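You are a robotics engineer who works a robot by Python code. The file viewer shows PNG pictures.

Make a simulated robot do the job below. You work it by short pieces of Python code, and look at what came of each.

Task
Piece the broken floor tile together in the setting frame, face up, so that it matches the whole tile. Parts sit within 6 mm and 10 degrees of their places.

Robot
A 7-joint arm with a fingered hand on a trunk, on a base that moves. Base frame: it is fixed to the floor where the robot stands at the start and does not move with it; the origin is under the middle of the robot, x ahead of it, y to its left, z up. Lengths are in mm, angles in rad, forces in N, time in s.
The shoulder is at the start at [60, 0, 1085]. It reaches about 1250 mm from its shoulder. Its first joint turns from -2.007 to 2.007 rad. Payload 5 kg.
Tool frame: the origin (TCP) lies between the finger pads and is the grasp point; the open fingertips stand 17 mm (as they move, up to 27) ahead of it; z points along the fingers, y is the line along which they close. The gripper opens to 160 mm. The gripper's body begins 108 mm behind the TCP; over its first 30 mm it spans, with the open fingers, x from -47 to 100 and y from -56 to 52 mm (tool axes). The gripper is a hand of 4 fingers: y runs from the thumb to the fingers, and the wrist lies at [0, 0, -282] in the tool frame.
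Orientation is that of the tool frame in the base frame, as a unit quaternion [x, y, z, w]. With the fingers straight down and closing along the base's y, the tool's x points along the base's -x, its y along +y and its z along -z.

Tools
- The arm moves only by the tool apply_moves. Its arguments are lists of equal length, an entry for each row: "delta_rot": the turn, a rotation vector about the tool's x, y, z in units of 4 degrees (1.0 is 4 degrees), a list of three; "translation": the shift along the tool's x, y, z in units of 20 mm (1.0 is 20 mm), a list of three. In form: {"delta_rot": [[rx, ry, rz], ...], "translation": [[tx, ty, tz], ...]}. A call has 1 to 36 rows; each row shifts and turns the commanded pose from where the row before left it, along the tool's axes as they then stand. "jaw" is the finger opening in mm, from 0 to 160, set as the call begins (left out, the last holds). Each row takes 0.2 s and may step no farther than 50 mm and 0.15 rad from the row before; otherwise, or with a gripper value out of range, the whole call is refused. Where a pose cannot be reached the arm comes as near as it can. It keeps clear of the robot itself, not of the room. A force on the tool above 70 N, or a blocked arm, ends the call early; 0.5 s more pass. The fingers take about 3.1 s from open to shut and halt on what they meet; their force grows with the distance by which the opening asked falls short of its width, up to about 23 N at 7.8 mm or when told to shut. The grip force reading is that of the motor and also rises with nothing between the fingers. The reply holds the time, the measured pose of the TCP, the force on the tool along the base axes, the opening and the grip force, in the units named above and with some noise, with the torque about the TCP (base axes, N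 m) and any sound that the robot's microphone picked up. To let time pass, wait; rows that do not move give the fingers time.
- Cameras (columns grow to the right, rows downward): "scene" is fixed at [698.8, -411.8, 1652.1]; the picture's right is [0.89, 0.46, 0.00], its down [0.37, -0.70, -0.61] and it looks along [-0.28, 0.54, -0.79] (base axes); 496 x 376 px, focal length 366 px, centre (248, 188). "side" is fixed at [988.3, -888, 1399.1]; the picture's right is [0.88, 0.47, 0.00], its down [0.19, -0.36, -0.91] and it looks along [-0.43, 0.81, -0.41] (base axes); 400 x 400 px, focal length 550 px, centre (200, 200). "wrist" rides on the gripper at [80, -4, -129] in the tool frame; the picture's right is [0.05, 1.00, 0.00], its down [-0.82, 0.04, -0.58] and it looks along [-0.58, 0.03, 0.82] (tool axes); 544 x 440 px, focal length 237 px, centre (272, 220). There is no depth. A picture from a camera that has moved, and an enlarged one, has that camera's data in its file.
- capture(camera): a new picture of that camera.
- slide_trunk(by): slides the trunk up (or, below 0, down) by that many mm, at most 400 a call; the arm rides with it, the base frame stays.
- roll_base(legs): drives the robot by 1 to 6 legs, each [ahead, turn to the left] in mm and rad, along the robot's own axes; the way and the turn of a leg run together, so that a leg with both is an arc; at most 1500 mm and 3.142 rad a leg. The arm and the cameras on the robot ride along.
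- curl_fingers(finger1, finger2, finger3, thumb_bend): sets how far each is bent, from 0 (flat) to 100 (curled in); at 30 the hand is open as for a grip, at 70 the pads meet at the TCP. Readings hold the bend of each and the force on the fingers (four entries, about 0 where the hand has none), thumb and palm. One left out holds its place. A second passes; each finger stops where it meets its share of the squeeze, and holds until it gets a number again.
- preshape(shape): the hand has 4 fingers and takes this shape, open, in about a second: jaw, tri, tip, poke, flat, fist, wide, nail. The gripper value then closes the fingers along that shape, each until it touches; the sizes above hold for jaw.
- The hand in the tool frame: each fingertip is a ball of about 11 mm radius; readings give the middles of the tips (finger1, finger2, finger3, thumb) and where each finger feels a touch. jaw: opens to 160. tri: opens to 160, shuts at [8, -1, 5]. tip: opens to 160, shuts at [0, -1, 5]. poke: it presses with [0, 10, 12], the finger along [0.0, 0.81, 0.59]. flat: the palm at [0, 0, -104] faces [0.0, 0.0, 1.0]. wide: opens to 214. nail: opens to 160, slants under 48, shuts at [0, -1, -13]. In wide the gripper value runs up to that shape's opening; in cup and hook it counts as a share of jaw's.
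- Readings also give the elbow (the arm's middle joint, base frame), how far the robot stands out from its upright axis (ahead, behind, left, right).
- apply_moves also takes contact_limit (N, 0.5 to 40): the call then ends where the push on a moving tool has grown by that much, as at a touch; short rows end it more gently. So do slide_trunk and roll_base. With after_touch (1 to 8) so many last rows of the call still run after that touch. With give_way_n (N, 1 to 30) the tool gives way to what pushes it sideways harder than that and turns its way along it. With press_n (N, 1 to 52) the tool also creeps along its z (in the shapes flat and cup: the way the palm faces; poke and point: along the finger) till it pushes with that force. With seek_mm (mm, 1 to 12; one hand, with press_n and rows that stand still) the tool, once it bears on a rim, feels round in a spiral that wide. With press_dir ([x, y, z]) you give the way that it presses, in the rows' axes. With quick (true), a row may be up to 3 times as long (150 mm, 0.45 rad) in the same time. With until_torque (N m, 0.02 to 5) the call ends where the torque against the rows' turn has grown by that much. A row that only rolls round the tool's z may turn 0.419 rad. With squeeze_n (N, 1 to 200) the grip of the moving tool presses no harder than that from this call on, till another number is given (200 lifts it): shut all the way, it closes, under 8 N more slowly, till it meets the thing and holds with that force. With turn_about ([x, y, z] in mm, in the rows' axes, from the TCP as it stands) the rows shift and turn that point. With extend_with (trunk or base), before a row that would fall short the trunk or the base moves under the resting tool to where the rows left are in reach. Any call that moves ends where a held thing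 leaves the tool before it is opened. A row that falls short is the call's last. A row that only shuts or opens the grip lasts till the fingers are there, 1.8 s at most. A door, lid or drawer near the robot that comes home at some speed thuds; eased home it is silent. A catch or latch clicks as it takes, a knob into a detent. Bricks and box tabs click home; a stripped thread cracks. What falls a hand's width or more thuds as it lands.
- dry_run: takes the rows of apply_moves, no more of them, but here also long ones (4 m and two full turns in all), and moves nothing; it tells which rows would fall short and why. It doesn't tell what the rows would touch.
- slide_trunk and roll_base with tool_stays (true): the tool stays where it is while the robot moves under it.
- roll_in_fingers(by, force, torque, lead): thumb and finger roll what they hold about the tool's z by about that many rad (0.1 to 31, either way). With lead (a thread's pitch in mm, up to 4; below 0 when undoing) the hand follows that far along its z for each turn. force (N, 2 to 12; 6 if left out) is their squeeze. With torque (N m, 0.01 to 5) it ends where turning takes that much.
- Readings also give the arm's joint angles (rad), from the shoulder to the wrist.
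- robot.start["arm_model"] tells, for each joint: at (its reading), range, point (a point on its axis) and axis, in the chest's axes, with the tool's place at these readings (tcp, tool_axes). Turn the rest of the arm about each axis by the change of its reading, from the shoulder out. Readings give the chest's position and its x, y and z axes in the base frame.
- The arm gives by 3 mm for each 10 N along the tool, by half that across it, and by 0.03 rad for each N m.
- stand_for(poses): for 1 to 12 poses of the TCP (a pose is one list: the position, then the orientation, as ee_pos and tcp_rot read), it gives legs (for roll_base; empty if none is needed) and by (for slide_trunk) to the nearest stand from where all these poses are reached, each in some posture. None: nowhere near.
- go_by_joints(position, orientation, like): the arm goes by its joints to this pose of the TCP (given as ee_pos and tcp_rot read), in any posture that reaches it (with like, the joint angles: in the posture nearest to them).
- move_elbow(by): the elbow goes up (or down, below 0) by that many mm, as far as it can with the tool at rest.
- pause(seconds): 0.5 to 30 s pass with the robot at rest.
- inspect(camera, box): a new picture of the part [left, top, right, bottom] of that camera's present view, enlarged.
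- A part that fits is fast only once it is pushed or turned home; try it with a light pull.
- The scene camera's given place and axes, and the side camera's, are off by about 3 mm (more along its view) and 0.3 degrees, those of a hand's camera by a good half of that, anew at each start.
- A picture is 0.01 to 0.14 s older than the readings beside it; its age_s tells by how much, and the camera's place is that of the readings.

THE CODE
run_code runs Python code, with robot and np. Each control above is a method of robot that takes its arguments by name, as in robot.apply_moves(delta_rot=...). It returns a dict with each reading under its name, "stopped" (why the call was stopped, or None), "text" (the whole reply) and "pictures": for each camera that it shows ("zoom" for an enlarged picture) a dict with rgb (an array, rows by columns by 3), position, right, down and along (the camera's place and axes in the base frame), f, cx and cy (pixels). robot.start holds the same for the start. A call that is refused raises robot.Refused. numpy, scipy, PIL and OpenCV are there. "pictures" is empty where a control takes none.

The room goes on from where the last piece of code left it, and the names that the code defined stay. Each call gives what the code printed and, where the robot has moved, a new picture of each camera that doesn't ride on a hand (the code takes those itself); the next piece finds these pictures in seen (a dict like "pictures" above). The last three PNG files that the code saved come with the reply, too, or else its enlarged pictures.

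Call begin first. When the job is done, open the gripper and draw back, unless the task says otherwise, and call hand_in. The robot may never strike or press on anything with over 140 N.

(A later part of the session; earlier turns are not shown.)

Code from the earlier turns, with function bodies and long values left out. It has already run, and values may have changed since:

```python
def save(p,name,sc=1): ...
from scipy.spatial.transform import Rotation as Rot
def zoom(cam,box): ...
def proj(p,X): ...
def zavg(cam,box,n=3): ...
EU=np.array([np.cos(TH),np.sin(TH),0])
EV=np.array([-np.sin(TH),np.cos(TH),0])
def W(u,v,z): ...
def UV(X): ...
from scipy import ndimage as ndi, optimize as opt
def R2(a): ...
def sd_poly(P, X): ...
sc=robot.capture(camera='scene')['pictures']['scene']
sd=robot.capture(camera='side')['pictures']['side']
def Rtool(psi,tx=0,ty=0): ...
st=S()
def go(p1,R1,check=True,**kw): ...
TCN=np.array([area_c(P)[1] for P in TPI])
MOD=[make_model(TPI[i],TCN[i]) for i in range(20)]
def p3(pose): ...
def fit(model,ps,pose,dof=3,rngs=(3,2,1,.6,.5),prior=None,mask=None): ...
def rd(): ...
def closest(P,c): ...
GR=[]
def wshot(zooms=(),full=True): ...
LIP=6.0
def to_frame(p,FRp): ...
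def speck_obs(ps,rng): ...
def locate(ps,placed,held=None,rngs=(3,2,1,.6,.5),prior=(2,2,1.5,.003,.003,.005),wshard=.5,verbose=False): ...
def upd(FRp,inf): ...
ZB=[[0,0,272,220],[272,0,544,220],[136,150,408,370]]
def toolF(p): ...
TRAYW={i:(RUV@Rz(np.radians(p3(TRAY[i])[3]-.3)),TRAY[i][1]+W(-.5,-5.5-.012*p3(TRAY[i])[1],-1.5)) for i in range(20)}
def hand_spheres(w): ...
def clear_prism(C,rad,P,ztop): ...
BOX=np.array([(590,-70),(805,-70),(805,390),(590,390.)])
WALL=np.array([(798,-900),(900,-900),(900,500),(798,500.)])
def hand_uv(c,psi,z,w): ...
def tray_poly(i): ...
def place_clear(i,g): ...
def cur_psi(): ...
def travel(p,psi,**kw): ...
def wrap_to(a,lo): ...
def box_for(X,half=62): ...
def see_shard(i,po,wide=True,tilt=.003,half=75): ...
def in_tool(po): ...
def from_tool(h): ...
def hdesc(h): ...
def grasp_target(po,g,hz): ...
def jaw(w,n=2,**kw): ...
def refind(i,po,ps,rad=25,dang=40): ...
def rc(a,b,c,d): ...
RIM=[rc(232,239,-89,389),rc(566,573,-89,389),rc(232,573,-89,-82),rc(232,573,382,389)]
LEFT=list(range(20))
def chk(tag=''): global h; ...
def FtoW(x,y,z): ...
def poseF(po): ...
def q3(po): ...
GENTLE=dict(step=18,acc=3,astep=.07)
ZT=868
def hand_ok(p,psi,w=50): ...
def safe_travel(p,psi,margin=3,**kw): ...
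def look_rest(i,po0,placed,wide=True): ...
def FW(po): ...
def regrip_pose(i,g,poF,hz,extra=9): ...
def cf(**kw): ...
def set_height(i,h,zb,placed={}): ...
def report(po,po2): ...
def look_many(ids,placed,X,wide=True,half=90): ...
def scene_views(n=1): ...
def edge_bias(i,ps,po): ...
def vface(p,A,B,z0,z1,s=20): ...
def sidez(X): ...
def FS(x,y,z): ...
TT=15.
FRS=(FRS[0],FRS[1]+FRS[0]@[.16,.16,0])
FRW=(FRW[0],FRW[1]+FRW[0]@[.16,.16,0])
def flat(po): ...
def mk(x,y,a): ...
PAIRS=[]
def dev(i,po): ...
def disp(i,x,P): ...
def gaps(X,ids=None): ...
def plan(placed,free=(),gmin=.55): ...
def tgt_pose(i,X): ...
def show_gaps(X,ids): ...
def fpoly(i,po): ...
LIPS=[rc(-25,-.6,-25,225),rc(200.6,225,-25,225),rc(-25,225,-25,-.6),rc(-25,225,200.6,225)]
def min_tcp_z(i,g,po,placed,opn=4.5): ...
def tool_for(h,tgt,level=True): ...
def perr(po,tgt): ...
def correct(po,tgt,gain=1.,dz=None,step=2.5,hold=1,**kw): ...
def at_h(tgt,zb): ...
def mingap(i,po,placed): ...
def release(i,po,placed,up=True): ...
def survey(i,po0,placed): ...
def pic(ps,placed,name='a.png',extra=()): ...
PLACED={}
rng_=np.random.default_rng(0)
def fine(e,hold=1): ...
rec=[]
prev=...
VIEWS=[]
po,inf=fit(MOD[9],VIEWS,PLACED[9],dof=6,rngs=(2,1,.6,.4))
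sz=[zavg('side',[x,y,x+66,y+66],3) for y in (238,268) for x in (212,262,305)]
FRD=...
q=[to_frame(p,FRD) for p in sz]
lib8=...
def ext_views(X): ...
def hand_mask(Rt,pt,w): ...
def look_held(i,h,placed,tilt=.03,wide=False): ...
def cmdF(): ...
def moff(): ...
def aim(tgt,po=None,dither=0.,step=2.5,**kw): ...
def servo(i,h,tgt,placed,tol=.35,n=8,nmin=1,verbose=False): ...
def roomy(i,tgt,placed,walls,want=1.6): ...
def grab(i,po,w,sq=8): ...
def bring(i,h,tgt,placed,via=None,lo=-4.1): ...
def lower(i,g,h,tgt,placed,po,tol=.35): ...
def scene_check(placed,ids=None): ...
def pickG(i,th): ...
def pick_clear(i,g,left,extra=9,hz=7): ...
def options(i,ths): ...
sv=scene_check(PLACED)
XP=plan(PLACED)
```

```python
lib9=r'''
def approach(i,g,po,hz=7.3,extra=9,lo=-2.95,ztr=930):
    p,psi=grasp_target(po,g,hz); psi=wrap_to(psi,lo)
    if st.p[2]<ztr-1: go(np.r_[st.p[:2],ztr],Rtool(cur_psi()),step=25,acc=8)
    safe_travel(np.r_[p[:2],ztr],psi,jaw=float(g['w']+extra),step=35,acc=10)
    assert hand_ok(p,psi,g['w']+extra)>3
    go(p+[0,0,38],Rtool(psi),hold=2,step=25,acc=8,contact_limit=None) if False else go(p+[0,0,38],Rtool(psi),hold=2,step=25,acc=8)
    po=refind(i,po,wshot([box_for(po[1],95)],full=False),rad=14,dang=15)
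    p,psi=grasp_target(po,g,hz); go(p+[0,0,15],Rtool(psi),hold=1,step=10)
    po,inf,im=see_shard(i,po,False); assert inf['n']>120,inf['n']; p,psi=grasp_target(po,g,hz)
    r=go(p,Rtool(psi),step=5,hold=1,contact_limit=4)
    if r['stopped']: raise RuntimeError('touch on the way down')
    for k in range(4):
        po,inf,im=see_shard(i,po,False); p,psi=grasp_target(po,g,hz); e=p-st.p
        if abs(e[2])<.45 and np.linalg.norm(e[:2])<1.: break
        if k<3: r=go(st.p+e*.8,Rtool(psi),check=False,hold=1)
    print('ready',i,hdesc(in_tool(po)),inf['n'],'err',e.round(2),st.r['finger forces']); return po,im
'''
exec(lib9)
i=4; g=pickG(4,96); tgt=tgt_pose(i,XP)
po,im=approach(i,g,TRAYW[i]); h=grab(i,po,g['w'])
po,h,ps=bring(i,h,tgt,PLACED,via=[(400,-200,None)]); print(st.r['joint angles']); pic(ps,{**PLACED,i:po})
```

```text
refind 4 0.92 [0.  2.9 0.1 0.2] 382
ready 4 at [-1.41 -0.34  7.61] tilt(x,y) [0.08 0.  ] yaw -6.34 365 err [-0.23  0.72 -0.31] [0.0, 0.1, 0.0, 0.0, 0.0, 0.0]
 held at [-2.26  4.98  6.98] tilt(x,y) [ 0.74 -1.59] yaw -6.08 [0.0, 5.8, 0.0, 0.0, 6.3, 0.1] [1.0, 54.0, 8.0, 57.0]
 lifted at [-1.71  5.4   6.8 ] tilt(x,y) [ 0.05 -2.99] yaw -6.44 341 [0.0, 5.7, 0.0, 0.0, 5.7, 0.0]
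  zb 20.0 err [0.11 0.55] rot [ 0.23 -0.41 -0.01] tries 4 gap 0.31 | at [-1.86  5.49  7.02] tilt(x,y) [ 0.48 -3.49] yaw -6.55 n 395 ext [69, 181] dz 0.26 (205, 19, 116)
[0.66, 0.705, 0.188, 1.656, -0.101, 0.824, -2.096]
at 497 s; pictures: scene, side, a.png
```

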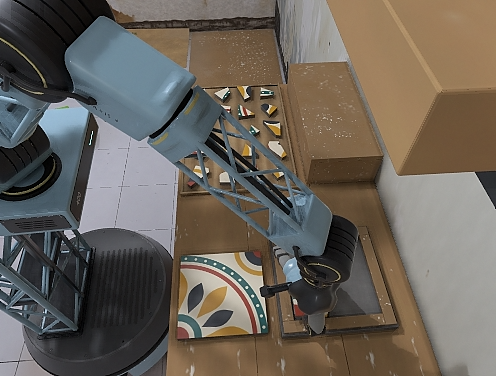

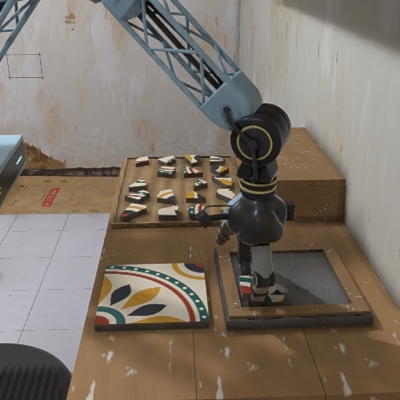

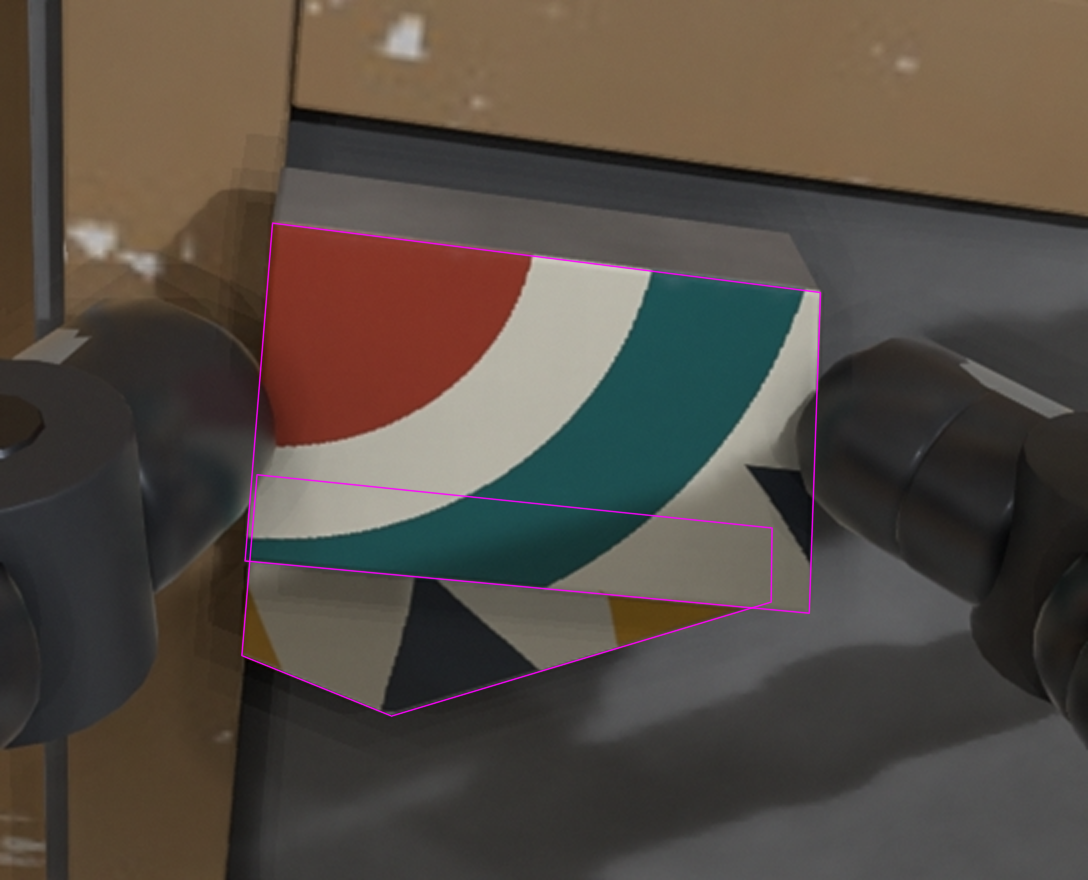

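```python
lib10=r'''
def min_zb(i,h,tgt,placed,tips,opn=5):
    """lowest height of the shard's underside at which the tips clear floor, lip and placed shards"""
    Rt=tgt[0]@h[0].T; pt=np.r_[tgt[1][:2],TT]-Rt@h[1]; yf=tips[1][1]; yt=tips[3][1]; sp=[]
    for o in (0,opn):
        f=yf+o; t=yt-o
        sp+=[(0,f,6,11),(0,f+8,-2,11),(3,f-1.5,14.8,4),(-3,f-1.5,14.8,4),(0,f+5,12,4),(0,t,4.4,13),(4,t-3.5,15.2,4),(-4,t-3.5,15.2,4),(0,t-8,8,6)]
    sp=np.array(sp); C=sp[:,:3]@Rt.T+pt; z=max(0,(sp[:,3]-C[:,2]).max())
    for P,ht in [(P,LIP) for P in LIPS]+[(fpoly(k,p),TT) for k,p in placed.items() if k!=i]:
        for c,r in zip(C,sp[:,3]):
            d=0 if sd_poly(P,c[:2])<0 else closest(P,c[:2])[1]
            if d<r+.7: z=max(z,ht-c[2]+np.sqrt(max(0,(r+.7)**2-d*d))-.7)
    return z+.4 if z>0 else 0.
'''
exec(lib10)
lib8=lib8.replace("zf=max(min_tcp_z(i,g,tgt,placed)+.4-h[1][2]-TT,0.)","zf=min_zb(i,h,tgt,placed,st.r['fingertips'])"); exec(lib8)
print(st.r['fingertips'],min_zb(i,h,tgt,PLACED,st.r['fingertips'])); show_gaps(XP,[4])
po,h,ps=lower(i,g,h,tgt,PLACED,po); print(st.r['finger forces'],st.r.get('touch')); pic(ps,{**PLACED,i:po})
```

```text
[[29.8, 125.5, -16.0], [0.1, 43.3, 5.6], [-30.2, 115.5, -7.0], [-0.3, -36.4, 3.4]] 6.674915169604409
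4 dev [ 0.4 -0.3] -0.15 | -1:1.0/0.8 -1:1.7/1.5 11:0.9/0.9 2:1.4/1.5 9:1.0/1.0
  release height 6.7 stages [16.5 12.   6.7]
  zb 16.3 err [-0.24 -0.11] rot [ 0.23 -0.39 -0.02] tries 5 gap 0.98 | at [-1.78  5.46  6.91] tilt(x,y) [ 0.44 -3.5 ] yaw -6.55 n 397 ext [70, 181] dz 0.19 (208, 19, 124)
  zb 12.3 err [0.23 0.3 ] rot [0.37 0.4  0.02] tries 1 gap 0.56 | at [-1.84  5.49  7.02] tilt(x,y) [ 0.18 -3.59] yaw -6.54 n 396 ext [65, 177] dz 0.09 (203, 19, 144)
  zb 6.6 err [ 0.22 -0.03] rot [ 0.4   0.39 -0.05] tries 0 gap 0.90 | at [-1.77  5.49  6.92] tilt(x,y) [ 0.17 -3.66] yaw -6.55 n 386 ext [64, 178] dz 0.12 (187, 18, 170)
[0.0, 5.3, 0.0, 0.1, 5.4, 0.0] [None, [-0.5, 34.8, 8.4], None, [-0.6, -24.8, 4.4]]
at 503 s; pictures: scene, side, a.png
```

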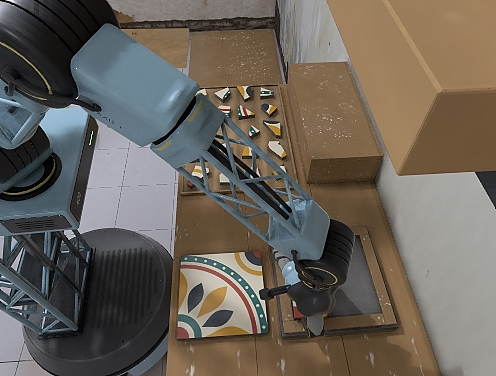

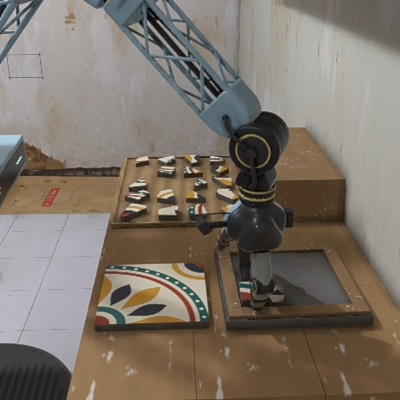

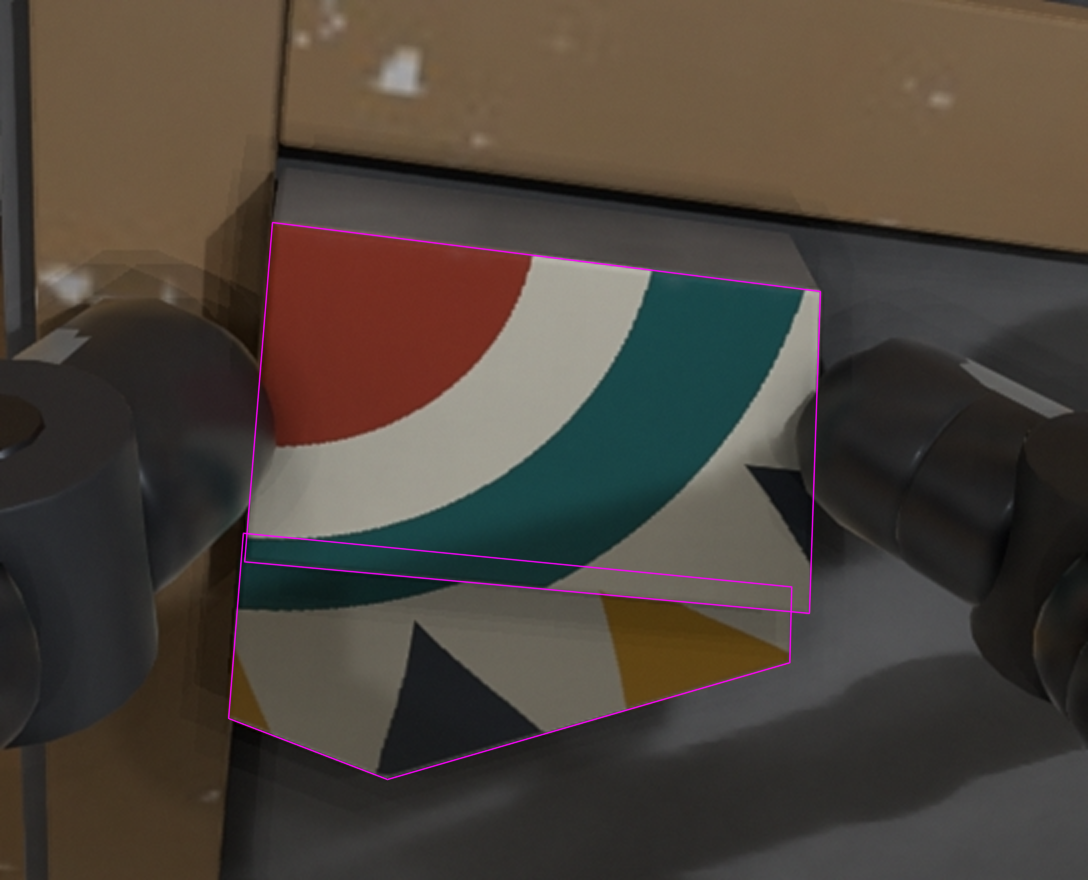

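```python
po,h,ps=servo(i,h,at_h(tgt,5.3),PLACED,n=5); print(st.r['force'],st.r['finger forces'],st.r.get('touch'))
ps=release(i,po,PLACED); pic(ps,PLACED); LEFT.remove(i)
options(2,[168,348,90,270])
```

```text
zb 5.2 err [ 0.1  -0.24] rot [ 0.13  0.42 -0.05] tries 1 gap 1.08 | at [-1.85  5.63  6.99] tilt(x,y) [ 0.17 -3.82] yaw -6.53 n 384 ext [59, 178] dz 0.01 (169, 16, 180)
[-1.1, -0.8, 0.2] [0.1, 5.3, 0.0, 0.0, 6.6, 0.0] [None, [-0.9, 34.8, 8.0], None, [0.2, -26.3, 6.4]]
  rests: z 15.3 tilt [-0.2  0.7] moved [0.28 1.   0.28] n 387 415 (204, 24, 0)
4 dev [0.57 0.94] 0.17 | -1:2.1/2.2 -1:1.7/1.9 9:0.7/1.1
2 th168 ang12 com0.7 w39 psi-175 [3.5, 27.3, 53.9] wall 99 tcp z 25.0
2 th348 ang13 com0.7 w39 psi5 [4.3, 26.9, 4.2] wall 99 tcp z 25.3
2 th90 ang17 com0.3 w64 psi107 [23.6, -2.8, 97.5] wall 99 tcp z 34.3
2 th270 ang18 com0.3 w64 psi-73 [25.2, -1.8, 53.2] wall 99 tcp z 34.0
at 508 s; pictures: scene, side, a.png
```

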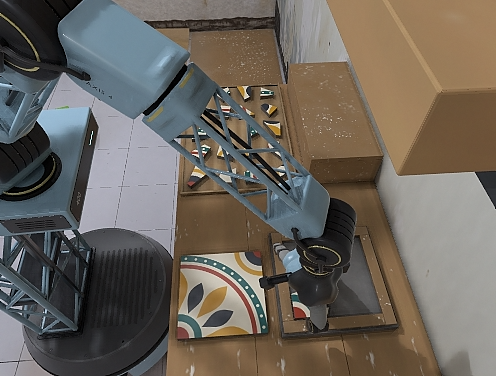

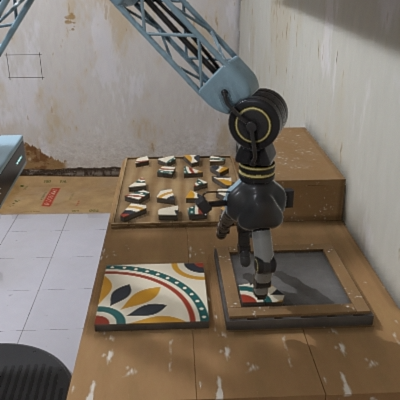

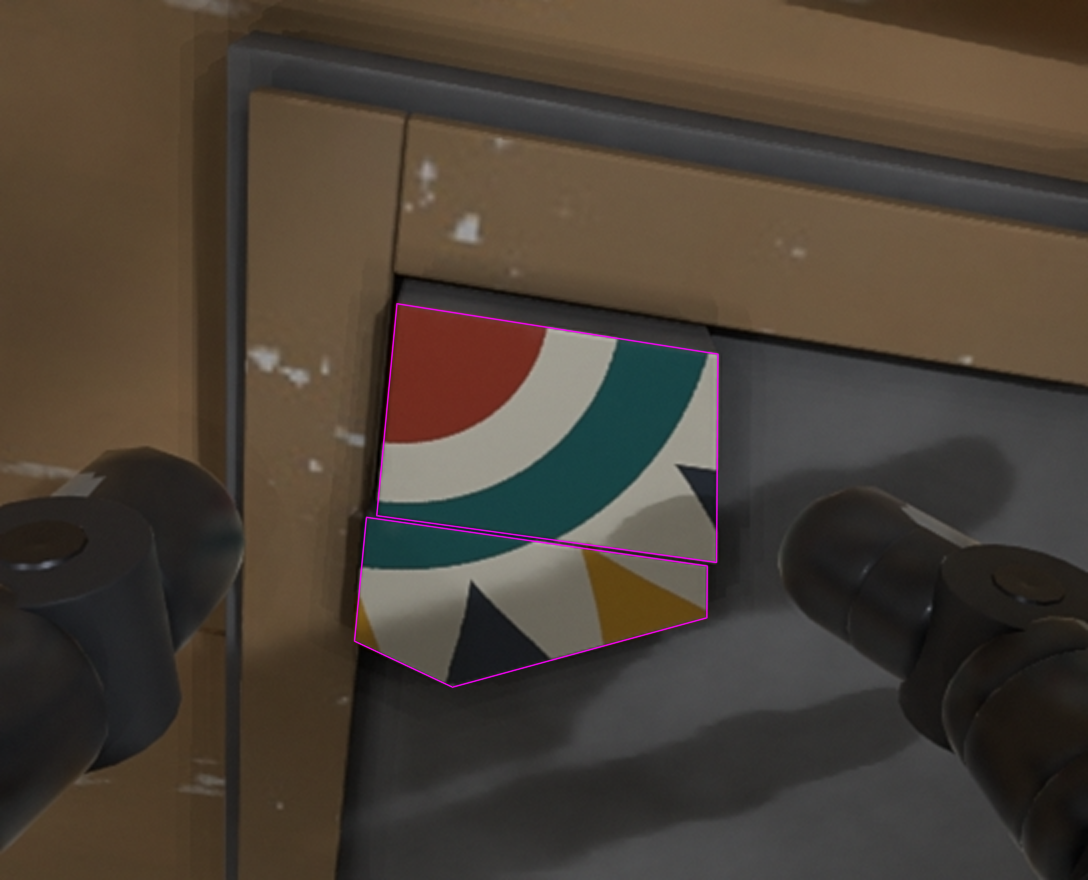

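```python
lib11=r'''
TB=np.array([0,-93.,4.6])
def thumb_mode():
    if st.p[2]<FRW[1][2]+58: go(np.r_[st.p[:2],FRW[1][2]+60],Rtool(cur_psi()),check=False,step=15,acc=5)
    if abs(st.r['bend'][3]-30)>1.5 or st.r['bend'][1]>4:
        jaw(160,1,squeeze_n=200); jaw(160,3); cf(finger1=0,finger2=0,finger3=0,thumb_bend=30); cf(finger2=0)
def thumb_ok(p,psi):
    y=np.array([np.cos(psi),np.sin(psi)]);x=np.array([-y[1],y[0]]); S_=np.array([(0,-93,4,14),(0,-90,-50,18),(30,126,-15,12),(-30,126,-15,12),(30,100,-45,14),(-30,100,-45,14),(85,0,-129,25)])
    C=np.c_[UV(p)+S_[:,:1]*x+S_[:,1:2]*y,p[2]-S_[:,2]]; return min(clear_prism(C,S_[:,3],BOX,905),clear_prism(C,S_[:,3],WALL,2000))
def look_drag(i,placed,near=80):
    v=wshot([box_for(FtoW(*placed[i][1]),85)]+ZB,full=False); ps=[to_frame(p,FRW) for p in v]
    ps,li=locate(ps,{k:p for k,p in placed.items() if np.linalg.norm(p[1]-placed[i][1])>near},(i,placed[i]),rngs=(3,2,1,.5)); ev=ext_views(placed[i][1])
    p,inf=fit(MOD[i],ps[:1]+ev,flat(placed[i]),dof=3,rngs=(2.5,1.5,1,.6,.4),prior=[3,3,1e-4,1e-6,1e-6,.05]); placed[i]=p
    return ps+ev,inf
def drag(i,goal,placed,psi=None,at=(0,0),press=3.,tol=.3,slack=4.,n=10):
    """thumb pad on top of shard i; bring its centre to goal (x,y)"""
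    thumb_mode(); psi=np.radians(psi) if psi is not None else np.radians(-150); R=Rtool(psi); c=placed[i][1][:2]+at
    p=FtoW(*c,TT+13+5)-R@TB+[0,0,1.2]; assert thumb_ok(p,psi)>10
    a0=cur_psi(); assert min(thumb_ok(st.p+(np.r_[p[:2],st.p[2]]-st.p)*f,a0+(psi-a0)*f) for f in np.linspace(0,1,20))>5
    travel(np.r_[p[:2],st.p[2]],psi,step=30,acc=10); go(p,R,step=10,acc=4,hold=1)
    ps,inf=look_drag(i,placed); Rt,pt=toolF(ps[0]); tb=pt+Rt@TB
    r=go(st.p+FRW[0]@np.r_[c-tb[:2],TT+13-1.5-tb[2]],R,check=False,step=2,hold=3)
    for k in range(7):
        if r['finger forces'][4]>press-.4: break
        r=go(st.p-[0,0,.8],R,check=False,hold=2)
    p0=st.p.copy(); s0=placed[i][1][:2].copy(); e=np.array(goal)-s0; d=e*(1+.8/max(np.linalg.norm(e),.3))
    for k in range(n):
        r=go(st.p+FRW[0]@np.r_[d,np.clip((r['finger forces'][4]-press)*.5,-.6,.6)],R,check=False,step=1.2,hold=2)
        ps,inf=look_drag(i,placed); e=np.array(goal)-placed[i][1][:2]; lag=(FRW[0].T@(st.p-p0))[:2]-(placed[i][1][:2]-s0)
        if np.linalg.norm(e)<tol or np.linalg.norm(lag)>slack: break
        d=e*min(1,3/np.linalg.norm(e))*(1+.15/np.linalg.norm(e))
    print(f'  drag {i}: steps {k+1} left {e.round(2)} lag {lag.round(1)} F {r["finger forces"][4]} n {inf["n"]}')
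    go(st.p+[0,0,7],R,check=False,step=2); go(np.r_[st.p[:2],FRW[1][2]+60],R,check=False,step=12,acc=5,hold=1)
    return survey(i,placed[i],placed)
def park(psi=0):
    go(np.r_[st.p[:2],930],Rtool(cur_psi()),check=False,step=25,acc=8); safe_travel(W(420,-130,930),np.radians(psi),step=40,acc=12,hold=1)
    if st.r['shape']!='tip' or st.r['opening']>100: jaw(60,3,squeeze_n=200)
'''
exec(lib11)
ps=drag(4,TCN[4]+[-.8,-.8],PLACED,psi=30); pic(ps,PLACED)
ps=drag(9,TCN[9]+[-1.4,-.9],PLACED,psi=30); pic(ps,PLACED,'b.png')
park(); sv=scene_check(PLACED); XP=plan(PLACED); show_gaps(XP,[4,9,2,14])
```

```text
drag 4: steps 2 left [-1.45 -1.73] lag [-3.5 -4.2] F 0.2 n 772
  rests: z 15.1 tilt [0.  0.3] moved [-0.04 -0.    0.02] n 392 407 (143, 23, 0)
4 dev [0.62 0.93] 0.21 | -1:2.0/2.2 -1:1.7/1.9 9:0.5/1.0
  drag 9: steps 3 left [-1.45  0.05] lag [-5.5  0.1] F 0.1 n 425
  rests: z 13.2 tilt [-0.3  1.2] moved [0.13 0.47 0.1 ] n 372 367 (103, 11, 0)
  neighbour 4 moved [ 0.24  0.65 -0.08] 790
9 dev [ 0.18 -0.48] -0.15 | -1:0.8/0.7 4:0.4/0.7
  scene: 9 moved [ 0.   -0.53  0.11] z 14.97 tilt [ 0.4 -0. ] 589
  scene: 4 moved [-0.2  -0.61  0.08] z 15.0 tilt [0. 0.] 437
4 dev [0.66 0.96] 0.21 | -1:2.1/2.2 -1:1.8/2.0 11:0.7/0.6 2:0.9/0.8 9:0.6/0.9
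9 dev [ 0.18 -1.  ] -0.04 | -1:0.2/0.2 11:2.4/2.3 4:0.6/0.9 7:0.8/0.7 14:0.8/0.8
2 dev [-0.58  0.24] -0.1 | -1:0.7/0.5 4:0.9/0.8 15:1.4/1.3 11:0.5/0.8
14 dev [-0.82  0.09] -0.05 | 11:1.0/0.7 7:2.1/1.9 17:1.8/1.8 9:0.8/0.8
at 555 s; pictures: scene, side, a.png, b.png
```

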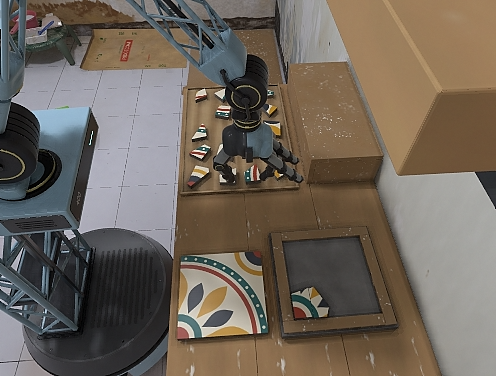

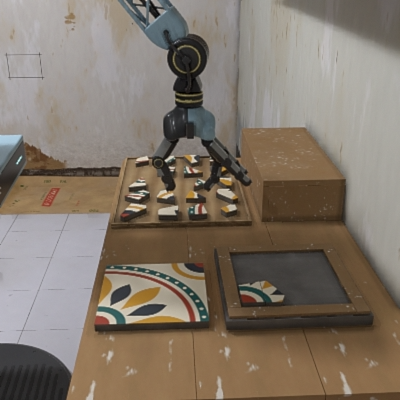

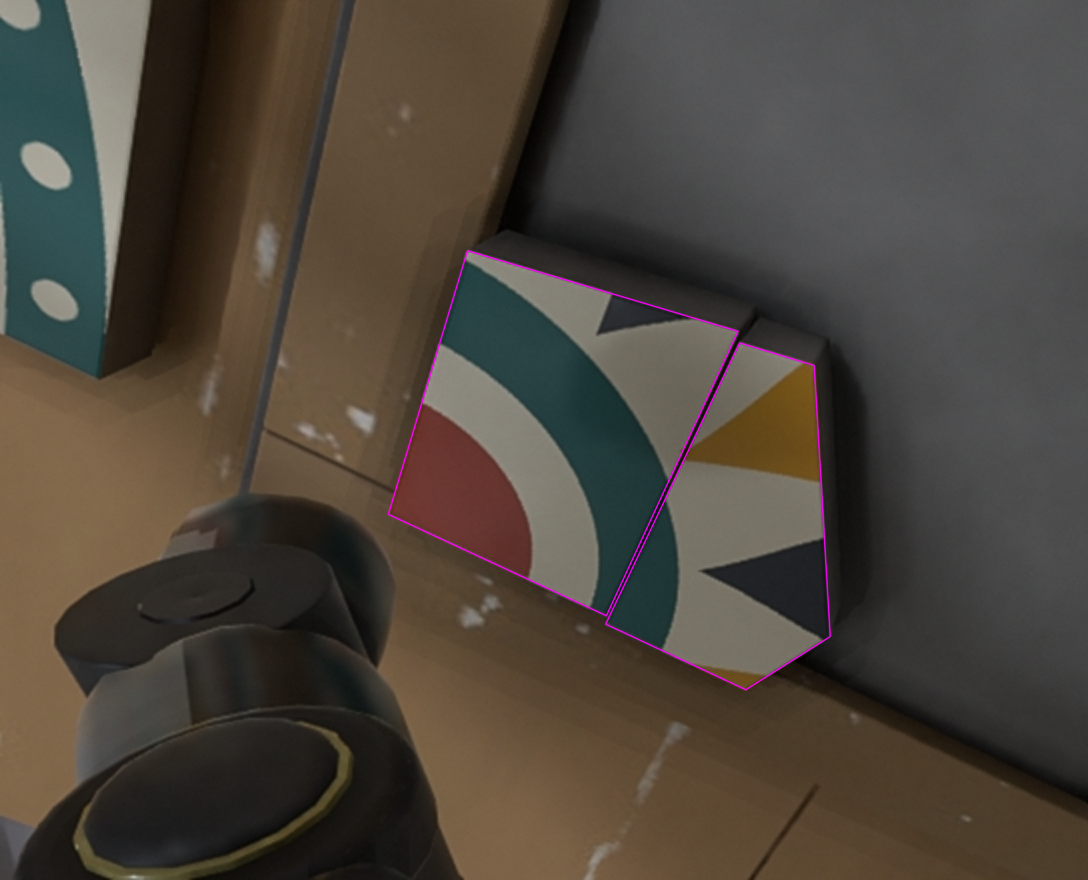

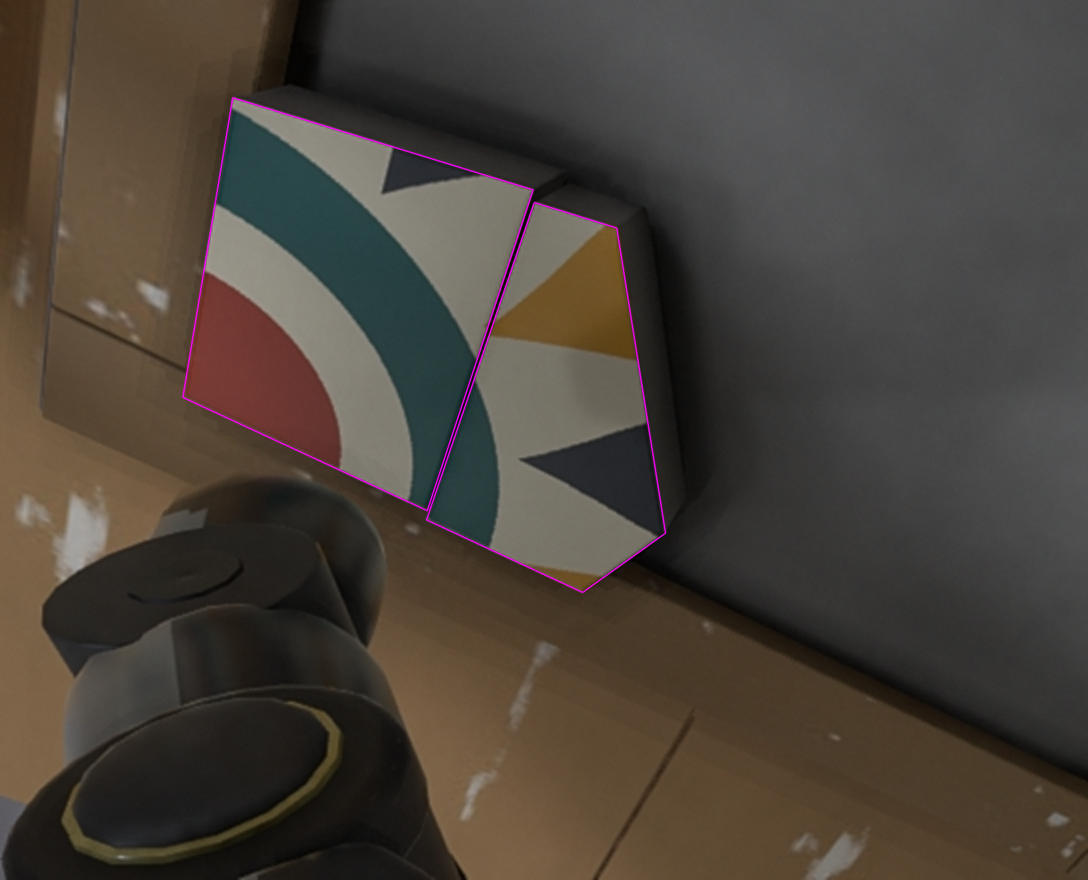

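```python
go(W(500,-300,900),Rtool(np.radians(30))); thumb_mode(); print(st.r['bend'],st.r['fingertips'])
i=4; psi=np.radians(30); R=Rtool(psi); c=PLACED[i][1][:2]
p=FtoW(*c,TT+13+5)-R@TB+[0,0,1.2]; travel(np.r_[p[:2],st.p[2]],psi); go(p,R,step=10,acc=4,hold=1)
ps,inf=look_drag(i,PLACED); Rt,pt=toolF(ps[0]); print(pt+Rt@TB,c)
for k in range(10):
    r=go(st.p-[0,0,1],R,check=False,hold=3); print(r['mean force'],r['finger forces'],r['bend'],r['fingertips'][3],r.get('touch'))
    if r['mean force'][2]>2.8: break
ps,inf=look_drag(i,PLACED); Rt,pt=toolF(ps[0]); print(pt+Rt@TB); save(ps[-1],'a.png',2)
```

```text
[0.0, 0.0, 0.0, 22.0] [[29.7, 126.2, -16.1], [-0.1, 125.2, -16.2], [-29.7, 125.7, -15.7], [-0.6, -93.6, 4.2]]
[21.14221237 30.99189015 35.42511613] [22.28168199 31.90175202]
[-0.07, -0.5, -0.4] [0.0, 0.1, 0.0, 0.0, 0.0, 0.0] [0.0, 0.0, 0.0, 22.0] [-0.6, -93.6, 4.2] None
[0.02, 0.11, 0.0] [0.0, 0.1, 0.0, 0.1, 0.0, 0.0] [0.0, 0.0, 0.0, 22.0] [-0.6, -93.6, 4.2] None
[0.08, 0.26, -0.09] [0.1, 0.0, 0.1, 0.0, 0.1, 0.0] [0.0, 0.0, 0.0, 22.0] [-0.6, -93.6, 4.2] None
[0.16, -0.01, -0.11] [0.0, 0.0, 0.1, 0.0, 0.1, 0.1] [0.0, 0.0, 0.0, 22.0] [-0.6, -93.6, 4.2] None
[0.1, -0.25, -0.28] [0.0, 0.1, 0.0, 0.0, 0.0, 0.1] [0.0, 0.0, 0.0, 22.0] [-0.6, -93.6, 4.2] None
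[0.14, -0.2, 0.01] [0.1, 0.1, 0.1, 0.1, 0.0, 0.0] [0.0, 0.0, 0.0, 22.0] [-0.6, -93.6, 4.2] None
[-0.14, -0.41, 0.32] [0.0, 0.0, 0.0, 0.0, 0.1, 0.0] [0.0, 0.0, 0.0, 22.0] [-0.6, -93.6, 4.2] None
[0.23, -0.27, 0.14] [0.1, 0.1, 0.1, 0.0, 0.2, 0.1] [0.0, 0.0, 0.0, 22.0] [-0.6, -93.6, 4.2] None
[0.04, -0.48, 0.5] [0.0, 0.1, 0.0, 0.0, 0.0, 0.0] [0.0, 0.0, 0.0, 24.0] [-0.2, -96.8, 2.7] None
[-0.01, 0.18, -0.19] [0.0, 0.0, 0.0, 0.1, 0.2, 0.0] [0.0, 0.0, 0.0, 22.0] [-0.2, -96.8, 2.7] None
[21.03407213 32.0796429  25.58597273]
at 573 s; pictures: scene, side, a.png
```

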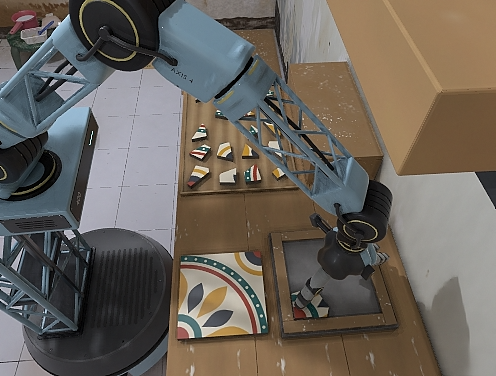

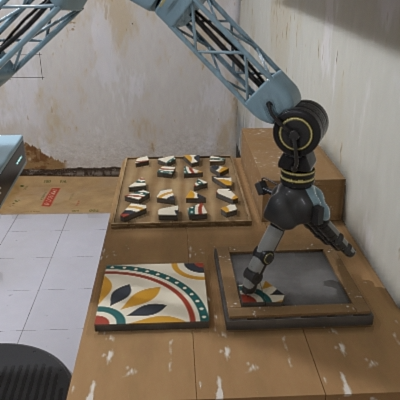

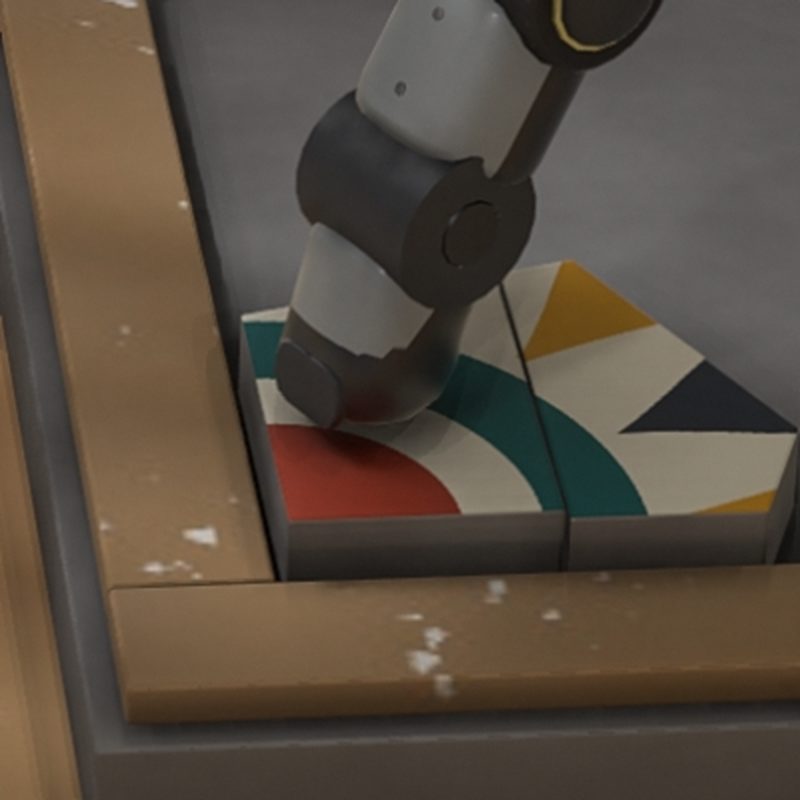

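```python
go(st.p+[0,0,30],st.R,check=False,step=8)
r=robot.preshape(shape='tip'); r=jaw(140,4,squeeze_n=200); print(r['bend'],r['fingertips'])
TB=np.array([0,-83.,4.4]); R=Rtool(psi,np.radians(-5)); print((R@[0,160,0])[2])
p=FtoW(*c,TT+13+5)-R@TB+[0,0,1.2]; go(p+[0,0,12],R,step=10); go(p,R,step=4,hold=1)
ps,inf=look_drag(i,PLACED); Rt,pt=toolF(ps[0]); print(pt+Rt@TB,c)
for k in range(11):
    r=go(st.p-[0,0,1],R,check=False,hold=3); print(r['mean force'],r['finger forces'],r['bend'],r['fingertips'][3],r.get('touch'))
    if r['mean force'][2]>2.8: break
ps,inf=look_drag(i,PLACED); Rt,pt=toolF(ps[0]); print(pt+Rt@TB); save(ps[-1],'a.png',2)
```

```text
[1.0, 35.0, 1.0, 36.0] [[30.4, 125.1, -14.9], [-0.2, 80.2, 7.3], [-30.6, 124.5, -14.9], [-0.3, -82.6, 4.7]]
13.94491883962531
[21.18116772 32.3670178  34.97695046] [22.28168199 31.90175202]
[0.34, -0.03, 0.27] [0.0, 0.0, 0.1, 0.0, 0.1, 0.1] [1.0, 35.0, 1.0, 35.0] [-0.3, -82.5, 4.0] None
[-0.15, 0.22, 0.26] [0.0, 0.0, 0.0, 0.0, 0.1, 0.0] [1.0, 35.0, 1.0, 35.0] [-0.3, -82.5, 4.0] None
[0.38, 0.04, 0.2] [0.0, 0.0, 0.1, 0.0, 0.0, 0.0] [1.0, 35.0, 1.0, 35.0] [-0.3, -82.5, 4.0] None
[-0.02, -0.36, -0.04] [0.0, 0.0, 0.0, 0.0, 0.1, 0.0] [1.0, 35.0, 1.0, 35.0] [-0.3, -82.5, 4.0] None
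[-0.32, 0.02, -0.23] [0.0, 0.0, 0.0, 0.0, 0.0, 0.1] [1.0, 35.0, 1.0, 35.0] [-0.3, -82.5, 4.0] None
[-0.13, -0.14, -0.13] [0.0, 0.0, 0.1, 0.1, 0.0, 0.1] [1.0, 35.0, 1.0, 35.0] [-0.3, -82.5, 4.0] None
[0.41, -0.11, -0.23] [0.0, 0.0, 0.0, 0.0, 0.0, 0.0] [1.0, 35.0, 1.0, 35.0] [-0.3, -82.5, 4.0] None
[0.17, 0.37, 1.58] [0.0, 0.0, 0.1, 0.0, 1.5, 0.0] [1.0, 35.0, 1.0, 35.0] [-0.3, -82.5, 4.0] [None, None, None, [0.3, -91.5, 16.4]]
[0.67, -0.19, 2.32] [0.1, 0.0, 0.0, 0.0, 3.3, 0.0] [1.0, 35.0, 1.0, 35.0] [-0.3, -82.5, 4.0] [None, None, None, [0.1, -92.0, 16.4]]
[1.66, 0.52, 5.77] [0.0, 0.1, 0.1, 0.0, 5.4, 0.1] [1.0, 35.0, 1.0, 35.0] [-0.3, -82.5, 4.0] [None, None, None, [2.2, -92.5, 15.8]]
[20.67798535 31.60152693 26.86158435]
at 588 s; pictures: scene, side, a.png
```

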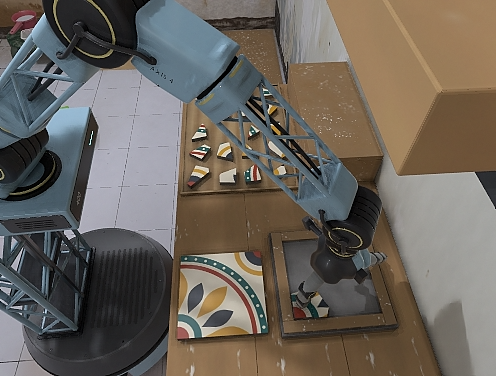

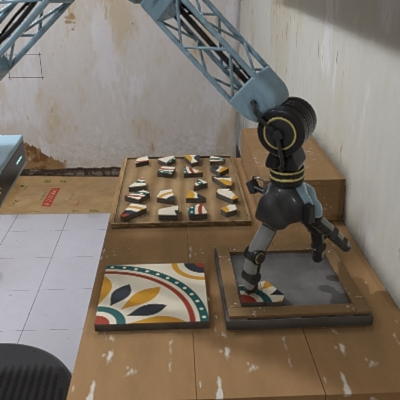

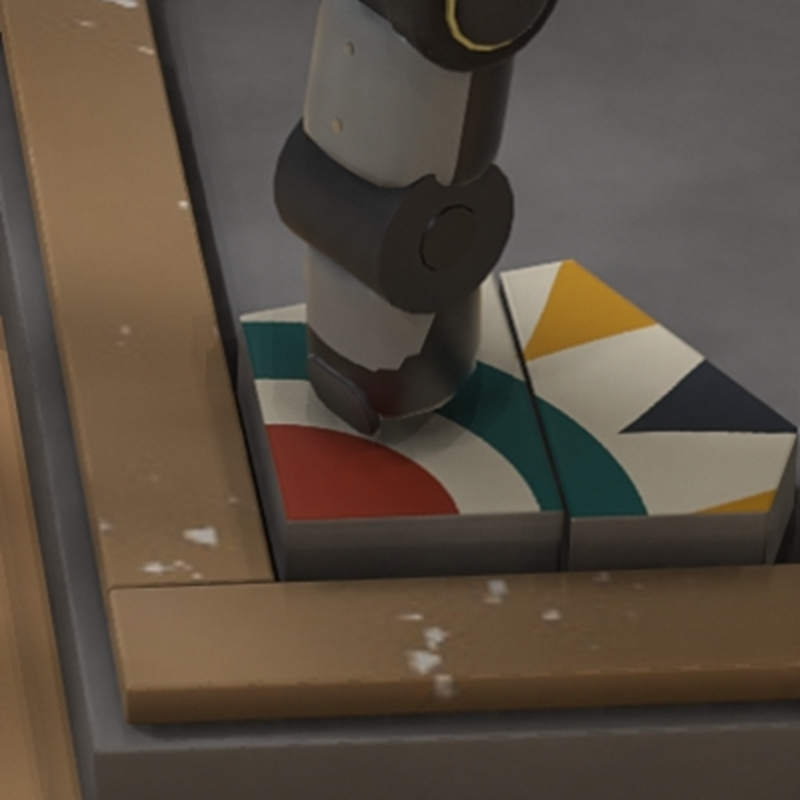

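```python
go(st.p+[0,0,30],st.R,check=False,step=8)
r=robot.preshape(shape='wide'); r=jaw(190,4); print(r['bend'],r['fingertips'])
TB=np.array(r['fingertips'][3]); TB[0]=0; R=Rtool(psi,np.radians(-3.5))
p=FtoW(*c,TT+13+5)-R@TB+[0,0,1.2]; go(p+[0,0,12],R,step=10); go(p,R,step=4,hold=1)
ps,inf=look_drag(i,PLACED); Rt,pt=toolF(ps[0]); print(pt+Rt@TB,c,(pt+Rt@r['fingertips'][1]))
for k in range(13):
    r=go(st.p-[0,0,1],R,check=False,hold=3); print(r['mean force'],r['finger forces'],r['bend'],r['fingertips'][3],r.get('touch'))
    if r['mean force'][2]>2.6: break
ps,inf=look_drag(i,PLACED); Rt,pt=toolF(ps[0]); print(pt+Rt@TB); save(ps[-1],'a.png',2)
for d in [(-1.5,-1.5)]*3:
    r=go(st.p+FRW[0]@[*d,0],R,check=False,step=1,hold=3); ps,inf=look_drag(i,PLACED); print(dev(i,PLACED[i]).round(2),r['mean force'],r['finger forces'][4],r.get('touch'))
```

```text
[19.0, 19.0, 19.0, 5.0] [[30.5, 105.8, -2.9], [0.1, 106.0, -3.4], [-29.8, 105.8, -3.3], [0.3, -108.1, -6.2]]
[21.96869091 31.5686834  35.38726598] [22.28168199 31.90175202] [207.71301628 137.64926803  45.01094289]
[0.14, -0.15, 0.27] [0.0, 0.0, 0.0, 0.0, 0.0, 0.0] [19.0, 19.0, 19.0, 5.0] [0.3, -108.1, -6.2] None
[0.31, 0.09, 0.45] [0.0, 0.0, 0.0, 0.0, 0.0, 0.0] [19.0, 19.0, 19.0, 5.0] [0.3, -108.1, -6.2] None
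[-0.03, 0.18, 0.19] [0.0, 0.1, 0.0, 0.0, 0.0, 0.0] [19.0, 19.0, 19.0, 5.0] [0.3, -108.1, -6.2] None
[0.17, 0.17, 0.32] [0.1, 0.1, 0.0, 0.1, 0.0, 0.1] [19.0, 19.0, 19.0, 5.0] [0.3, -108.1, -6.2] None
[-0.02, -0.37, 0.06] [0.0, 0.0, 0.1, 0.1, 0.0, 0.0] [19.0, 19.0, 19.0, 5.0] [0.3, -108.1, -6.2] None
[0.08, 0.05, 0.2] [0.0, 0.1, 0.0, 0.1, 0.2, 0.0] [19.0, 19.0, 19.0, 5.0] [0.3, -108.1, -6.2] None
[-0.33, 0.0, 0.23] [0.1, 0.1, 0.0, 0.0, 0.7, 0.1] [19.0, 19.0, 19.0, 5.0] [0.3, -108.1, -6.2] [None, None, None, [0.1, -107.9, 6.7]]
[0.14, 0.71, 1.01] [0.0, 0.0, 0.0, 0.0, 0.8, 0.0] [19.0, 19.0, 19.0, 5.0] [0.3, -108.1, -6.2] [None, None, None, [-0.6, -108.1, 6.6]]
[0.48, 0.58, 2.19] [0.0, 0.1, 0.0, 0.0, 2.0, 0.0] [19.0, 19.0, 19.0, 5.0] [0.3, -108.1, -6.2] [None, None, None, [0.1, -107.8, 6.7]]
[-0.21, 0.16, 2.58] [0.1, 0.0, 0.1, 0.0, 3.1, 0.0] [19.0, 19.0, 19.0, 7.0] [-0.1, -108.0, -4.9] [None, None, None, [0.0, -108.2, 4.3]]
[0.0, 0.72, 4.39] [0.0, 0.0, 0.1, 0.0, 4.2, 0.0] [19.0, 19.0, 19.0, 7.0] [-0.1, -108.0, -4.9] [None, None, None, [-0.8, -109.2, 5.1]]
[20.90844435 31.98295184 23.35228676]
[-0.02  0.46  0.  ] [-0.2, 1.08, 3.88] 4.3 [None, None, None, [0.1, -107.8, 6.3]]
[-1.18 -0.85 -0.  ] [0.21, 1.47, 3.51] 4.5 [None, None, None, [0.4, -107.8, 5.6]]
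[-1.14 -0.94 -0.  ] [0.61, 2.21, 4.32] 3.7 [None, None, None, [0.4, -107.5, 4.2]]
at 609 s; pictures: scene, side, a.png
```

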